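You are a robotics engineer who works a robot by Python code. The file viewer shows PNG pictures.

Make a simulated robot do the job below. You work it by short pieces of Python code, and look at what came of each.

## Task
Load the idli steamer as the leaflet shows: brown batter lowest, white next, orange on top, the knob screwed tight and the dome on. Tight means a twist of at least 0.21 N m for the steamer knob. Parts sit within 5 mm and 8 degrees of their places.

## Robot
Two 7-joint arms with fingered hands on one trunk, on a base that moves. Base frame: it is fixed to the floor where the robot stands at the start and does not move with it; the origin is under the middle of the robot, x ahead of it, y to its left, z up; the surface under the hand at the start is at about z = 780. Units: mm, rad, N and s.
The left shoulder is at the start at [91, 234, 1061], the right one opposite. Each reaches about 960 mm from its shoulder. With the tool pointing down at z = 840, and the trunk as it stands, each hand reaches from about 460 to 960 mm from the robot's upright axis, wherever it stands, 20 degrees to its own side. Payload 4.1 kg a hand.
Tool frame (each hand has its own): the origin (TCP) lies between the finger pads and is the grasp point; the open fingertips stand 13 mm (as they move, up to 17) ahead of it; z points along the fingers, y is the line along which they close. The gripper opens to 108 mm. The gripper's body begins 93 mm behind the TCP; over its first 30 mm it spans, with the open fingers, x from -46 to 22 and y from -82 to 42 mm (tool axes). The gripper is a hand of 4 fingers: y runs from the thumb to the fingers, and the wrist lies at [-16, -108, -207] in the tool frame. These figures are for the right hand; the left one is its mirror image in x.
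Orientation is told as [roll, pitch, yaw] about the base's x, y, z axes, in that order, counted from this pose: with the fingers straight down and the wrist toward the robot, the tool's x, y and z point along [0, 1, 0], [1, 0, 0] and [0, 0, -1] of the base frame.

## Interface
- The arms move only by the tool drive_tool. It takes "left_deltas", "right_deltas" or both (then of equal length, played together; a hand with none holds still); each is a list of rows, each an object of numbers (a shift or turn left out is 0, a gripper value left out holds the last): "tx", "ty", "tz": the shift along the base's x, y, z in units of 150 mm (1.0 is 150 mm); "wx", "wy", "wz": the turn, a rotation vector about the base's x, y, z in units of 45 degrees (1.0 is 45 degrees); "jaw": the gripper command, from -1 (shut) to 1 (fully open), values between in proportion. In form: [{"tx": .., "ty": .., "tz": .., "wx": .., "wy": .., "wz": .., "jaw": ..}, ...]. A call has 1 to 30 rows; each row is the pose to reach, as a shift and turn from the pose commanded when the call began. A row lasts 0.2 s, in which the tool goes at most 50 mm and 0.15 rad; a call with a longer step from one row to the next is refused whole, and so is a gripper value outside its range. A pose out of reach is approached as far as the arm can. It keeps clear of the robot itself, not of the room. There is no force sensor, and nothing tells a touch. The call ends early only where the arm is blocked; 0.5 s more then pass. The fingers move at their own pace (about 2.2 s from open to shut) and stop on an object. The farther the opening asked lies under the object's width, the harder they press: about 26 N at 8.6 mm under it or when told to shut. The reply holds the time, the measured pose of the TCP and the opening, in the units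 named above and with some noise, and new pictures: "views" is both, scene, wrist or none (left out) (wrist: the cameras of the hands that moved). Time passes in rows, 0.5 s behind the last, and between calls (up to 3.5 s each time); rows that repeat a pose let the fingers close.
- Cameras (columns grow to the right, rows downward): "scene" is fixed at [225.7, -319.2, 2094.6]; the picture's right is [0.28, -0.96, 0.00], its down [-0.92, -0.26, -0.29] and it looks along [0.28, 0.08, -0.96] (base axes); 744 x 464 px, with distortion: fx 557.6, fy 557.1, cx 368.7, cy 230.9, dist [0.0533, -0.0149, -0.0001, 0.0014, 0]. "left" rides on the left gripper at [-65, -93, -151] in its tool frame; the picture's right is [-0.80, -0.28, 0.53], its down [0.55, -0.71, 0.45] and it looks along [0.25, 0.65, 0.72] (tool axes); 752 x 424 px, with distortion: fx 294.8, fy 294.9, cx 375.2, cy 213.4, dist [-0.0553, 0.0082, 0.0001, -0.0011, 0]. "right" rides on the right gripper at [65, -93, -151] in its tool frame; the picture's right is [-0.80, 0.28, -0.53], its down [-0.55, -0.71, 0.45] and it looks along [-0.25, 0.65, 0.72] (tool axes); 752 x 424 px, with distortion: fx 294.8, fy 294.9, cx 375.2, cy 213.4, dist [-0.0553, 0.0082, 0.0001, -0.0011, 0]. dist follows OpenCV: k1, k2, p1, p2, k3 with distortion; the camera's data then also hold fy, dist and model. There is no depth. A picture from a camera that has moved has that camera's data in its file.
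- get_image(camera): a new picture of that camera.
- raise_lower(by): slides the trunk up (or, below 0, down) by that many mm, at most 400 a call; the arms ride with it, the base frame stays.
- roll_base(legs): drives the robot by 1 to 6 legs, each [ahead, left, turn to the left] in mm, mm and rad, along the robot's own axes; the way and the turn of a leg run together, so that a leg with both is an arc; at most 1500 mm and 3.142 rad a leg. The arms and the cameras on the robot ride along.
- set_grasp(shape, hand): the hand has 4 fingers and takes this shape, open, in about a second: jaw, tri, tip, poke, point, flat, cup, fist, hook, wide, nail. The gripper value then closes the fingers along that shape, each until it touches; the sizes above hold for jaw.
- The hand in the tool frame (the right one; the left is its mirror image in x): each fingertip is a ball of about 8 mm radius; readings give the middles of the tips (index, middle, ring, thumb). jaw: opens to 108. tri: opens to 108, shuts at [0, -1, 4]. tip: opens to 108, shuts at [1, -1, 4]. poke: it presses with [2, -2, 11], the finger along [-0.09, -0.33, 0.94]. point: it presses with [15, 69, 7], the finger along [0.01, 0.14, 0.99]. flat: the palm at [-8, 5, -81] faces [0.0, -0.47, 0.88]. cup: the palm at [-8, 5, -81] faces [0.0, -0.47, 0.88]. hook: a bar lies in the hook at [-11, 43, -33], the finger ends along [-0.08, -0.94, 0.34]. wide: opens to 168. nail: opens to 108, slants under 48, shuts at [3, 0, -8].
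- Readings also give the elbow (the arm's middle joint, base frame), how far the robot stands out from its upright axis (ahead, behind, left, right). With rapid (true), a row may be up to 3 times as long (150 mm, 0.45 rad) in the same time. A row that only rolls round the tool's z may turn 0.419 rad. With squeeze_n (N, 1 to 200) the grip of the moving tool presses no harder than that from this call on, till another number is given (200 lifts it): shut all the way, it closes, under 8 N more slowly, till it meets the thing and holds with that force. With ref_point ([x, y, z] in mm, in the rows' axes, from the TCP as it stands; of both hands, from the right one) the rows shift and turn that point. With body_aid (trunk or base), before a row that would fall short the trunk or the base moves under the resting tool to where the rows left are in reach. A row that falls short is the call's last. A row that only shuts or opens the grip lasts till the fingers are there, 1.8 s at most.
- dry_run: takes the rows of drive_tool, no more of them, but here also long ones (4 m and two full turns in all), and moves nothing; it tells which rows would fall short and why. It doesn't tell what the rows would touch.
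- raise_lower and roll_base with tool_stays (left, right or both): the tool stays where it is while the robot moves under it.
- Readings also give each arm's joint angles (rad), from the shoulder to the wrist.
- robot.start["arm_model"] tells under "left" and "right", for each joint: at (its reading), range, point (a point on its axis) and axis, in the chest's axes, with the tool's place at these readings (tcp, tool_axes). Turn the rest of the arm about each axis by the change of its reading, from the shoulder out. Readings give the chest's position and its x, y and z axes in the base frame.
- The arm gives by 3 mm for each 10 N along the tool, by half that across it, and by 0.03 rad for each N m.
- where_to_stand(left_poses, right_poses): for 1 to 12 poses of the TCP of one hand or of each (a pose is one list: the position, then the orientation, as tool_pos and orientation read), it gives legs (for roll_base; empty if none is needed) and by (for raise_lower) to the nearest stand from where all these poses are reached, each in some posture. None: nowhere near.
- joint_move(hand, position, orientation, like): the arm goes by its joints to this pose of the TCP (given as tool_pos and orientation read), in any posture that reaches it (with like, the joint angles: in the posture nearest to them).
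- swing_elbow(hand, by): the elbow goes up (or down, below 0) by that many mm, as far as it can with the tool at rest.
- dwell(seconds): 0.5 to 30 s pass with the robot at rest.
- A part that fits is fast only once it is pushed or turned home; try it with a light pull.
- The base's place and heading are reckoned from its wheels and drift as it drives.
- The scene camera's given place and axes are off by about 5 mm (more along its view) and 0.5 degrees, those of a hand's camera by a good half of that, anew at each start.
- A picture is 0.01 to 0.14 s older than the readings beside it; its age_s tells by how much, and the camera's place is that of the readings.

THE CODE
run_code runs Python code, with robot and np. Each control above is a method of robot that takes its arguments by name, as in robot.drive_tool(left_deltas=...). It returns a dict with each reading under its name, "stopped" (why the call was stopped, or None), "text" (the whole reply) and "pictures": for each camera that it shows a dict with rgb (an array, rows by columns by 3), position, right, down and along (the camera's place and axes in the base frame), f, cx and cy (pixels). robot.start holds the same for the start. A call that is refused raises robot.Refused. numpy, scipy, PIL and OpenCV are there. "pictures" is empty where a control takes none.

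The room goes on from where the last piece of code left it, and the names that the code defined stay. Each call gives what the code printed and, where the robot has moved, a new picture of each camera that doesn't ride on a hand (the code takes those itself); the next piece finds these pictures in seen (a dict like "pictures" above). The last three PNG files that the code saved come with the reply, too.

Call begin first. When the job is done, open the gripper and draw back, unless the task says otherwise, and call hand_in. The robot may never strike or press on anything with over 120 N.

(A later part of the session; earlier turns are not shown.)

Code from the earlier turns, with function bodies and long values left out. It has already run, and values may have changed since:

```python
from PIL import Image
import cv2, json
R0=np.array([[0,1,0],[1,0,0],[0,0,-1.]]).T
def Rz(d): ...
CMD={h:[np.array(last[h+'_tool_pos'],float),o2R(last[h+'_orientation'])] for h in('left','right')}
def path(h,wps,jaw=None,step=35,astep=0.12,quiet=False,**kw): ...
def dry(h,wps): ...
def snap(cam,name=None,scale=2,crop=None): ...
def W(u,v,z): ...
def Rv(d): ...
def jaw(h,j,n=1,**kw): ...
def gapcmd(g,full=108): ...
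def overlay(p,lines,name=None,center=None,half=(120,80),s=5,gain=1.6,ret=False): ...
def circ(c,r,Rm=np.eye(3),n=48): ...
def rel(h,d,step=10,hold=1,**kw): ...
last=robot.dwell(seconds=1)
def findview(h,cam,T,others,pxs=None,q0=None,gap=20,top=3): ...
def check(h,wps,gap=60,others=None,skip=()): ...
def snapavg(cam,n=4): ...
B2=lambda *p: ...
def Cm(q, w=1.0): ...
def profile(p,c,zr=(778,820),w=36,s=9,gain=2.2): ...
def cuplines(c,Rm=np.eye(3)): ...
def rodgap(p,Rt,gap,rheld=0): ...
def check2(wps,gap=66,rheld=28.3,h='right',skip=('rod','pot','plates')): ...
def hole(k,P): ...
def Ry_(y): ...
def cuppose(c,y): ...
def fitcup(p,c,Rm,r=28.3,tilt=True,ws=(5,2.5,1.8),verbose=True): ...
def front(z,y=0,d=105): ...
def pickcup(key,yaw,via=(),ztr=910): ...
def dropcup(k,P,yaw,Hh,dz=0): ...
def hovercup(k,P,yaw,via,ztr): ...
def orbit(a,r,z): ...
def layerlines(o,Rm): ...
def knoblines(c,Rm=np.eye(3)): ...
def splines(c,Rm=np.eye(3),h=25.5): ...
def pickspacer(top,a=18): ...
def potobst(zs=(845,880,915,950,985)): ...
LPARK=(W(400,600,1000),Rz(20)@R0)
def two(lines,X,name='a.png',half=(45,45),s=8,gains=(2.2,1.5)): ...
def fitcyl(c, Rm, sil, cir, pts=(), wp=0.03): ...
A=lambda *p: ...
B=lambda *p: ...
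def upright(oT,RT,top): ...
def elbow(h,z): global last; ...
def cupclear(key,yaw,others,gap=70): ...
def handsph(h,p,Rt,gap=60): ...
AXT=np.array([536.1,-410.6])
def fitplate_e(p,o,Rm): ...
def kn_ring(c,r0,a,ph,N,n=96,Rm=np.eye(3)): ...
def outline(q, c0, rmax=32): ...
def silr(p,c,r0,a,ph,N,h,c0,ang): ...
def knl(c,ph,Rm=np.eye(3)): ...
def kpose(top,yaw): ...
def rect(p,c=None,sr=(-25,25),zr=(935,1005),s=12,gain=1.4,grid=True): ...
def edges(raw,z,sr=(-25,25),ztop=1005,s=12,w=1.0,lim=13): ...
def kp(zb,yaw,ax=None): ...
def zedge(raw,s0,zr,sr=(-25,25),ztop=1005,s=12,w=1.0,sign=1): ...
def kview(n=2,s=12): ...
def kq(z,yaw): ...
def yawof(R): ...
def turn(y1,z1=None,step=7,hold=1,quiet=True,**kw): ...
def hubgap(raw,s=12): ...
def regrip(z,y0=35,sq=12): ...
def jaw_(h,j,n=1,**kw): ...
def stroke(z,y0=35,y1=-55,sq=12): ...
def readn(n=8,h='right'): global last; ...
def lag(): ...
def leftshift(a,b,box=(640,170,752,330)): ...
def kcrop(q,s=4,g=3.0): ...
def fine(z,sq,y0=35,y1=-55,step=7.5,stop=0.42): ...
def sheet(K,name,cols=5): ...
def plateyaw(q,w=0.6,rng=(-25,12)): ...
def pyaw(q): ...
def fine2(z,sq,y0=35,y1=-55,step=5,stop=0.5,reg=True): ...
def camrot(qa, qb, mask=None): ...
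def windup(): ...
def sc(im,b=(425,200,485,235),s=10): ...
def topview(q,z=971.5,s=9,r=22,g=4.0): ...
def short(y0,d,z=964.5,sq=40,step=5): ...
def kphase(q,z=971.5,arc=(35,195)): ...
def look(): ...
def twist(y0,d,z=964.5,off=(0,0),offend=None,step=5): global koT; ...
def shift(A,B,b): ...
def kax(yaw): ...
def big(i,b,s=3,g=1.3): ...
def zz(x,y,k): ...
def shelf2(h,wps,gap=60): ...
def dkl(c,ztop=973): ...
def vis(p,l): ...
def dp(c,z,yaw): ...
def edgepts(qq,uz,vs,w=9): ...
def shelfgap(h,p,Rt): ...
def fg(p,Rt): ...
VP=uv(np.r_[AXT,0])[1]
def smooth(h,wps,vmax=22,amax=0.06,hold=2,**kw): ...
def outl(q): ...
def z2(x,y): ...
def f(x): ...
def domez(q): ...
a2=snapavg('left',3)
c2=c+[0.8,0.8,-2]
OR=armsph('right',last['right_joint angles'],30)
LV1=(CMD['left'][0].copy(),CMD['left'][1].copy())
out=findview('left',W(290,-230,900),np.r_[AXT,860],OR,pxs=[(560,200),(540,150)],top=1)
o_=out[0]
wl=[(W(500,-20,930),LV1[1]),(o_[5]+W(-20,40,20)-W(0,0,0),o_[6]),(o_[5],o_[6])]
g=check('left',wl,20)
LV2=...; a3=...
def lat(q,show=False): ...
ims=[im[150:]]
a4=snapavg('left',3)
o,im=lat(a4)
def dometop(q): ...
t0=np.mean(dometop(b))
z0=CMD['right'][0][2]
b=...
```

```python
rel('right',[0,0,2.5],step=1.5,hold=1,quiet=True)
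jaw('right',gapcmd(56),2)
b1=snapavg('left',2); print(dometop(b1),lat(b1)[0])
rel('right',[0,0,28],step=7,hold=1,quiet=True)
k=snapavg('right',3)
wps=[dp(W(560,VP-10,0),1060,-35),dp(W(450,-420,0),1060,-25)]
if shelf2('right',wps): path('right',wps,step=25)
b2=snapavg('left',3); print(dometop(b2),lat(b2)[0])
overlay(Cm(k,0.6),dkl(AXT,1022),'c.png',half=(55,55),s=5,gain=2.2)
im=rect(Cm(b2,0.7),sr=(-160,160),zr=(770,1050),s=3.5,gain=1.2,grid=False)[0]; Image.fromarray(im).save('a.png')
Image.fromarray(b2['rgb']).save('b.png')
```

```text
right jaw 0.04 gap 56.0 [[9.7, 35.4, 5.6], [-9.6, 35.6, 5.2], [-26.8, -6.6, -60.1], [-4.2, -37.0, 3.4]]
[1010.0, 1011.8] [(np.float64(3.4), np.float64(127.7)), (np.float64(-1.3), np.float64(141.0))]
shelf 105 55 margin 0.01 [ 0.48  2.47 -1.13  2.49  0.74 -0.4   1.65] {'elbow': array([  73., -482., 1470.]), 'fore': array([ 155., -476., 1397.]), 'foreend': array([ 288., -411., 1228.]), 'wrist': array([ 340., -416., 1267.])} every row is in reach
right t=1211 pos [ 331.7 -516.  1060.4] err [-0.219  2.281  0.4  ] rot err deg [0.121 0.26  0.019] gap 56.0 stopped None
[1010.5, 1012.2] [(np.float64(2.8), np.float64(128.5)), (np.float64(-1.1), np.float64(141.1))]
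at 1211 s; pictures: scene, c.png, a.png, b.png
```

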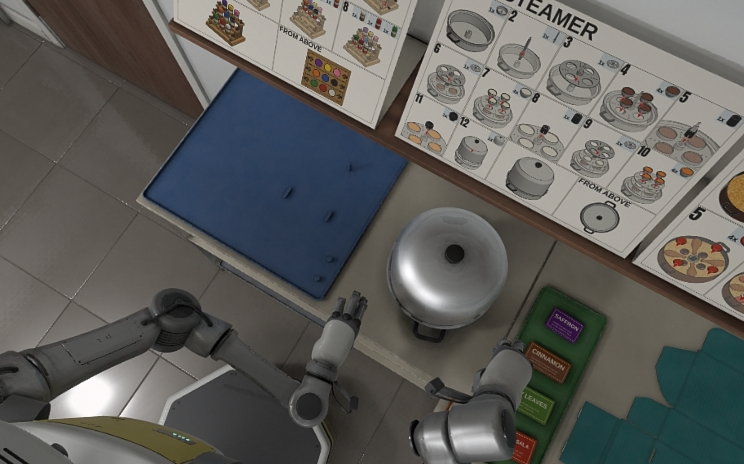

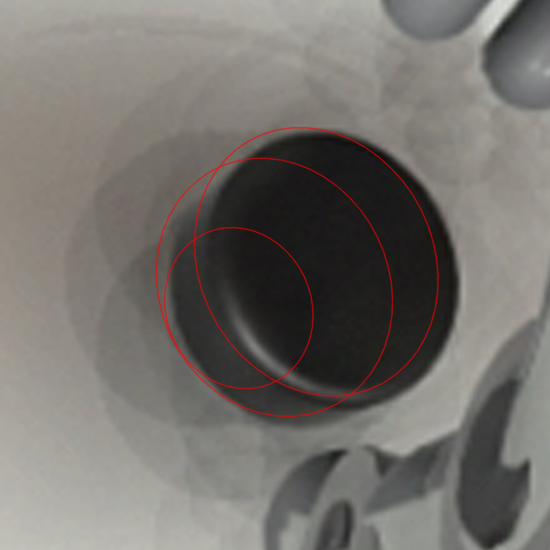

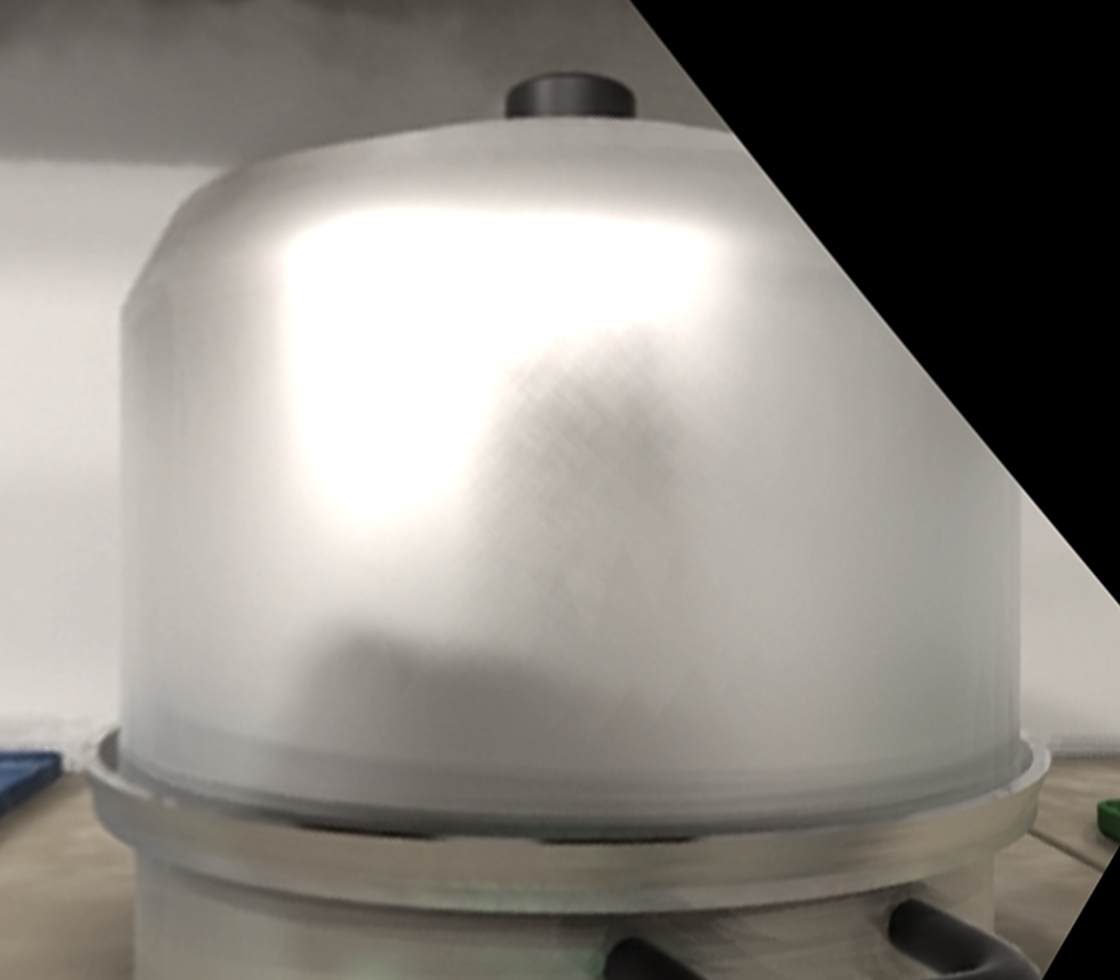

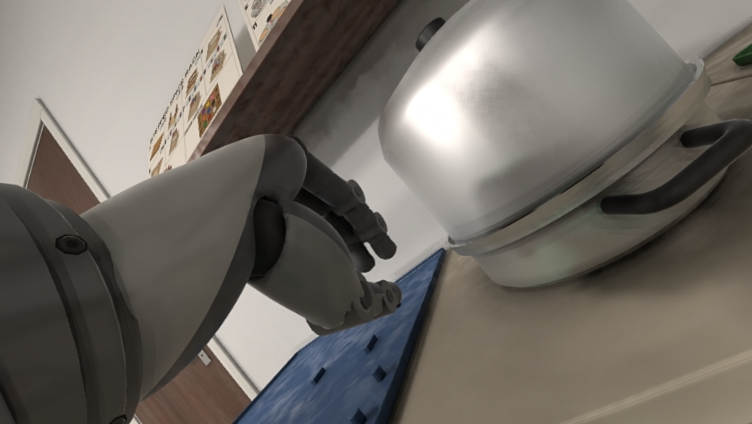

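```python
wl=[(LV2[0]+W(-20,40,20)-W(0,0,0),LV2[1]),(W(500,-20,930),LV1[1]),(LV1[0]+W(-15,35,0)-W(0,0,0),LV1[1])]
g=check('left',wl,20)
if min(g)>15:
    path('left',wl+[wl[-1]]*2,step=35)
    b3=snapavg('left',3); im=rect(Cm(b3,0.7),sr=(-160,160),zr=(770,1050),s=3.5,gain=1.2,grid=False)[0]; Image.fromarray(im).save('a.png')
    wl=[(W(540,90,990),LV1[1]),(W(470,330,1010),Rz(-10)@Rv(-20)@R0),LPARK]
    g=check('left',wl,20)
    if min(g)>15: path('left',wl,step=35); jaw('left',1,2)
jaw('right',1,2)
S1=robot.get_image(camera='scene')['pictures']['scene']['rgb']; Sst=robot.start['pictures']['scene']['rgb']
Image.fromarray(np.clip(np.vstack([Sst,S1])*1.3,0,255).astype('u1')).save('b.png')
for n,b_ in (('near handle',(410,326,448,346)),('spices',(545,290,600,345)),('tray corner',(300,270,335,302)),('leaflet',(420,60,560,170))):
    try: print(n,shift(Sst,S1,b_))
    except Exception as e: print(n,'no match')
```

```text
env gap 37 box1, other arm 249 | every row is in reach
left t=1215 pos [ 586.7 -172.   889. ] err [-1.415 -2.196  0.522] rot err deg [ 0.092 -0.026 -0.099] gap 15.5 stopped None
env gap 49 box1, other arm 415 | every row is in reach
left t=1220 pos [ 535.8  482.4 1001.2] err [-0.006 -0.21   1.2  ] rot err deg [-0.142 -0.113 -0.004] gap 15.5 stopped None
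left jaw 1 gap 107.0 [[-9.6, 57.2, 5.0], [8.9, 61.1, 4.3], [26.8, -6.8, -60.0], [7.5, -61.1, 1.8]]
right jaw 1 gap 105.4 [[7.9, 55.8, 5.2], [-8.5, 61.6, 4.3], [-26.8, -6.6, -60.1], [-7.3, -60.8, 1.3]]
near handle [-5.056 -1.493]
spices [ 0.006 -0.015]
tray corner [-0.114  0.601]
leaflet [-0.001  0.002]
at 1224 s; pictures: scene, a.png, b.png
```

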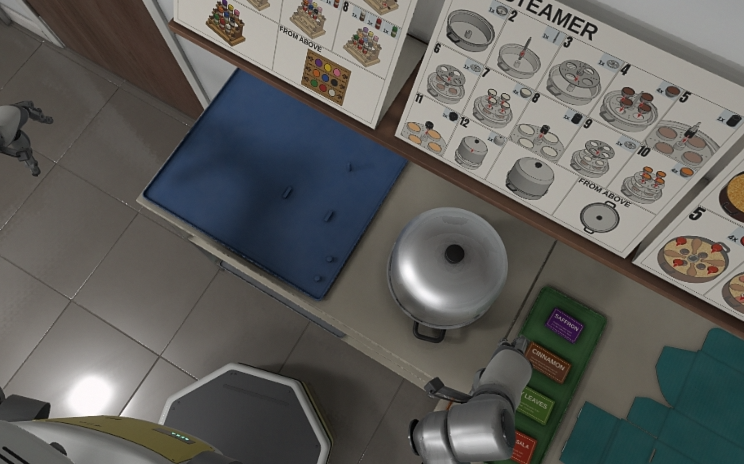

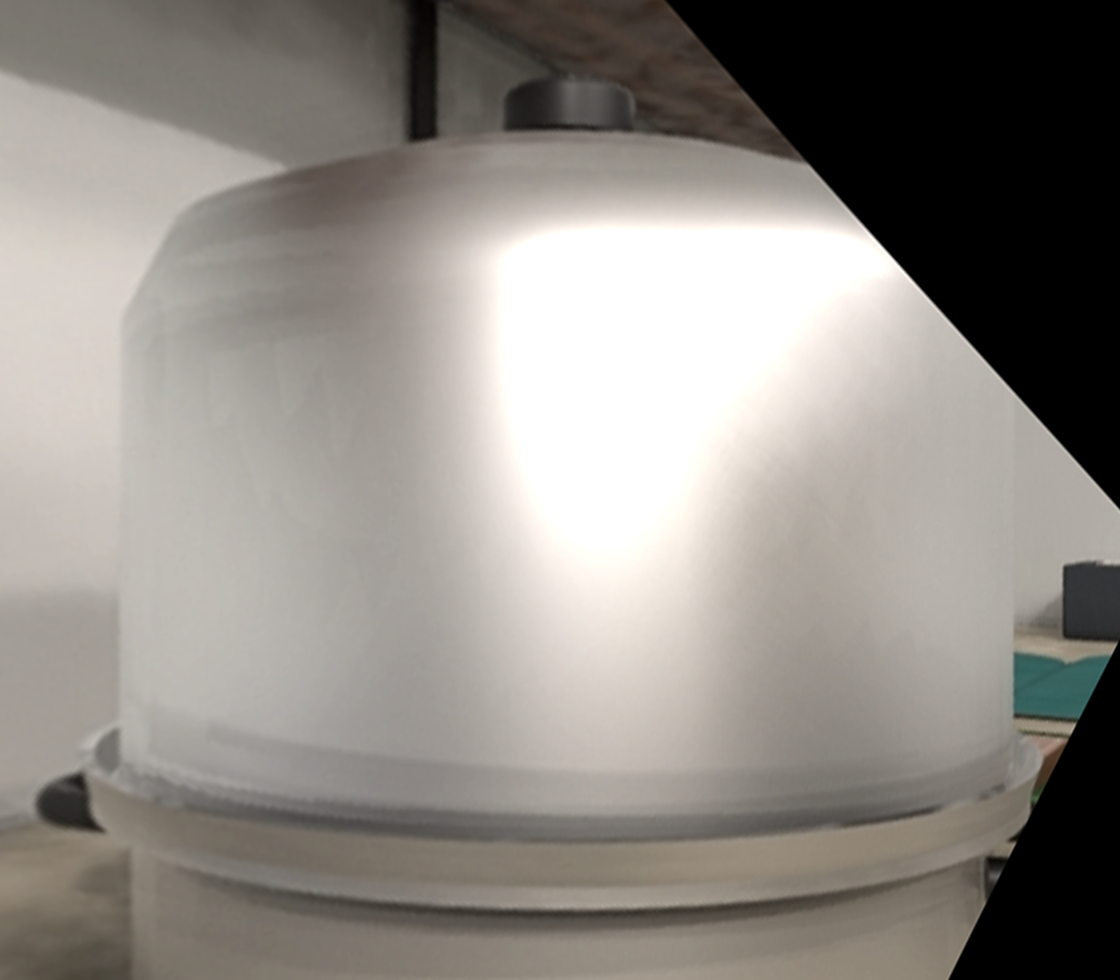

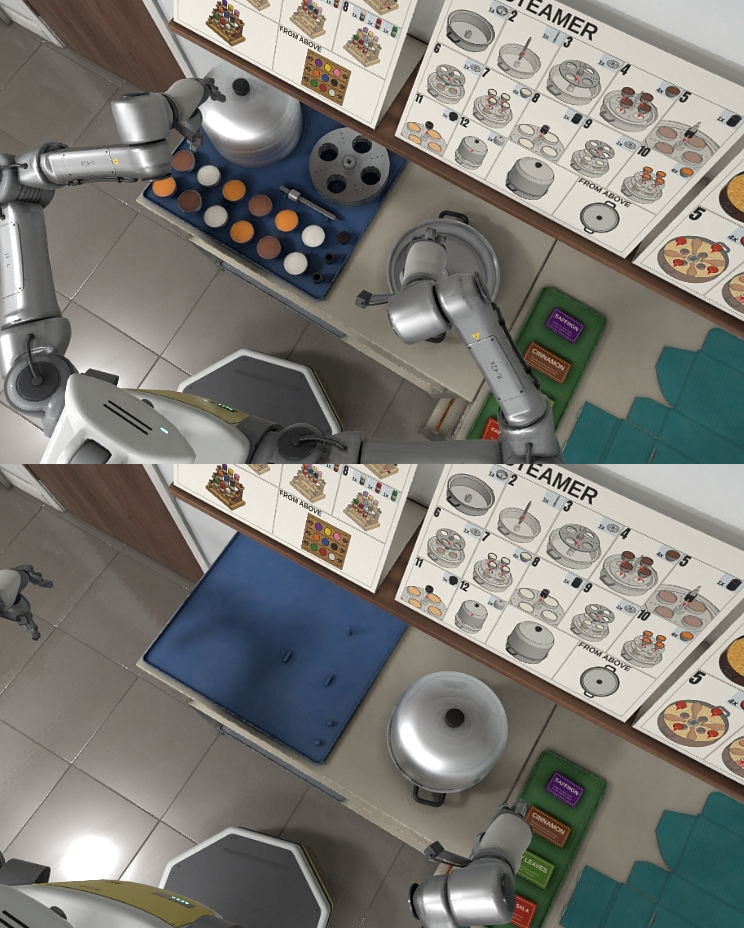

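Request:
hand_in()

```text
Handed in.
```

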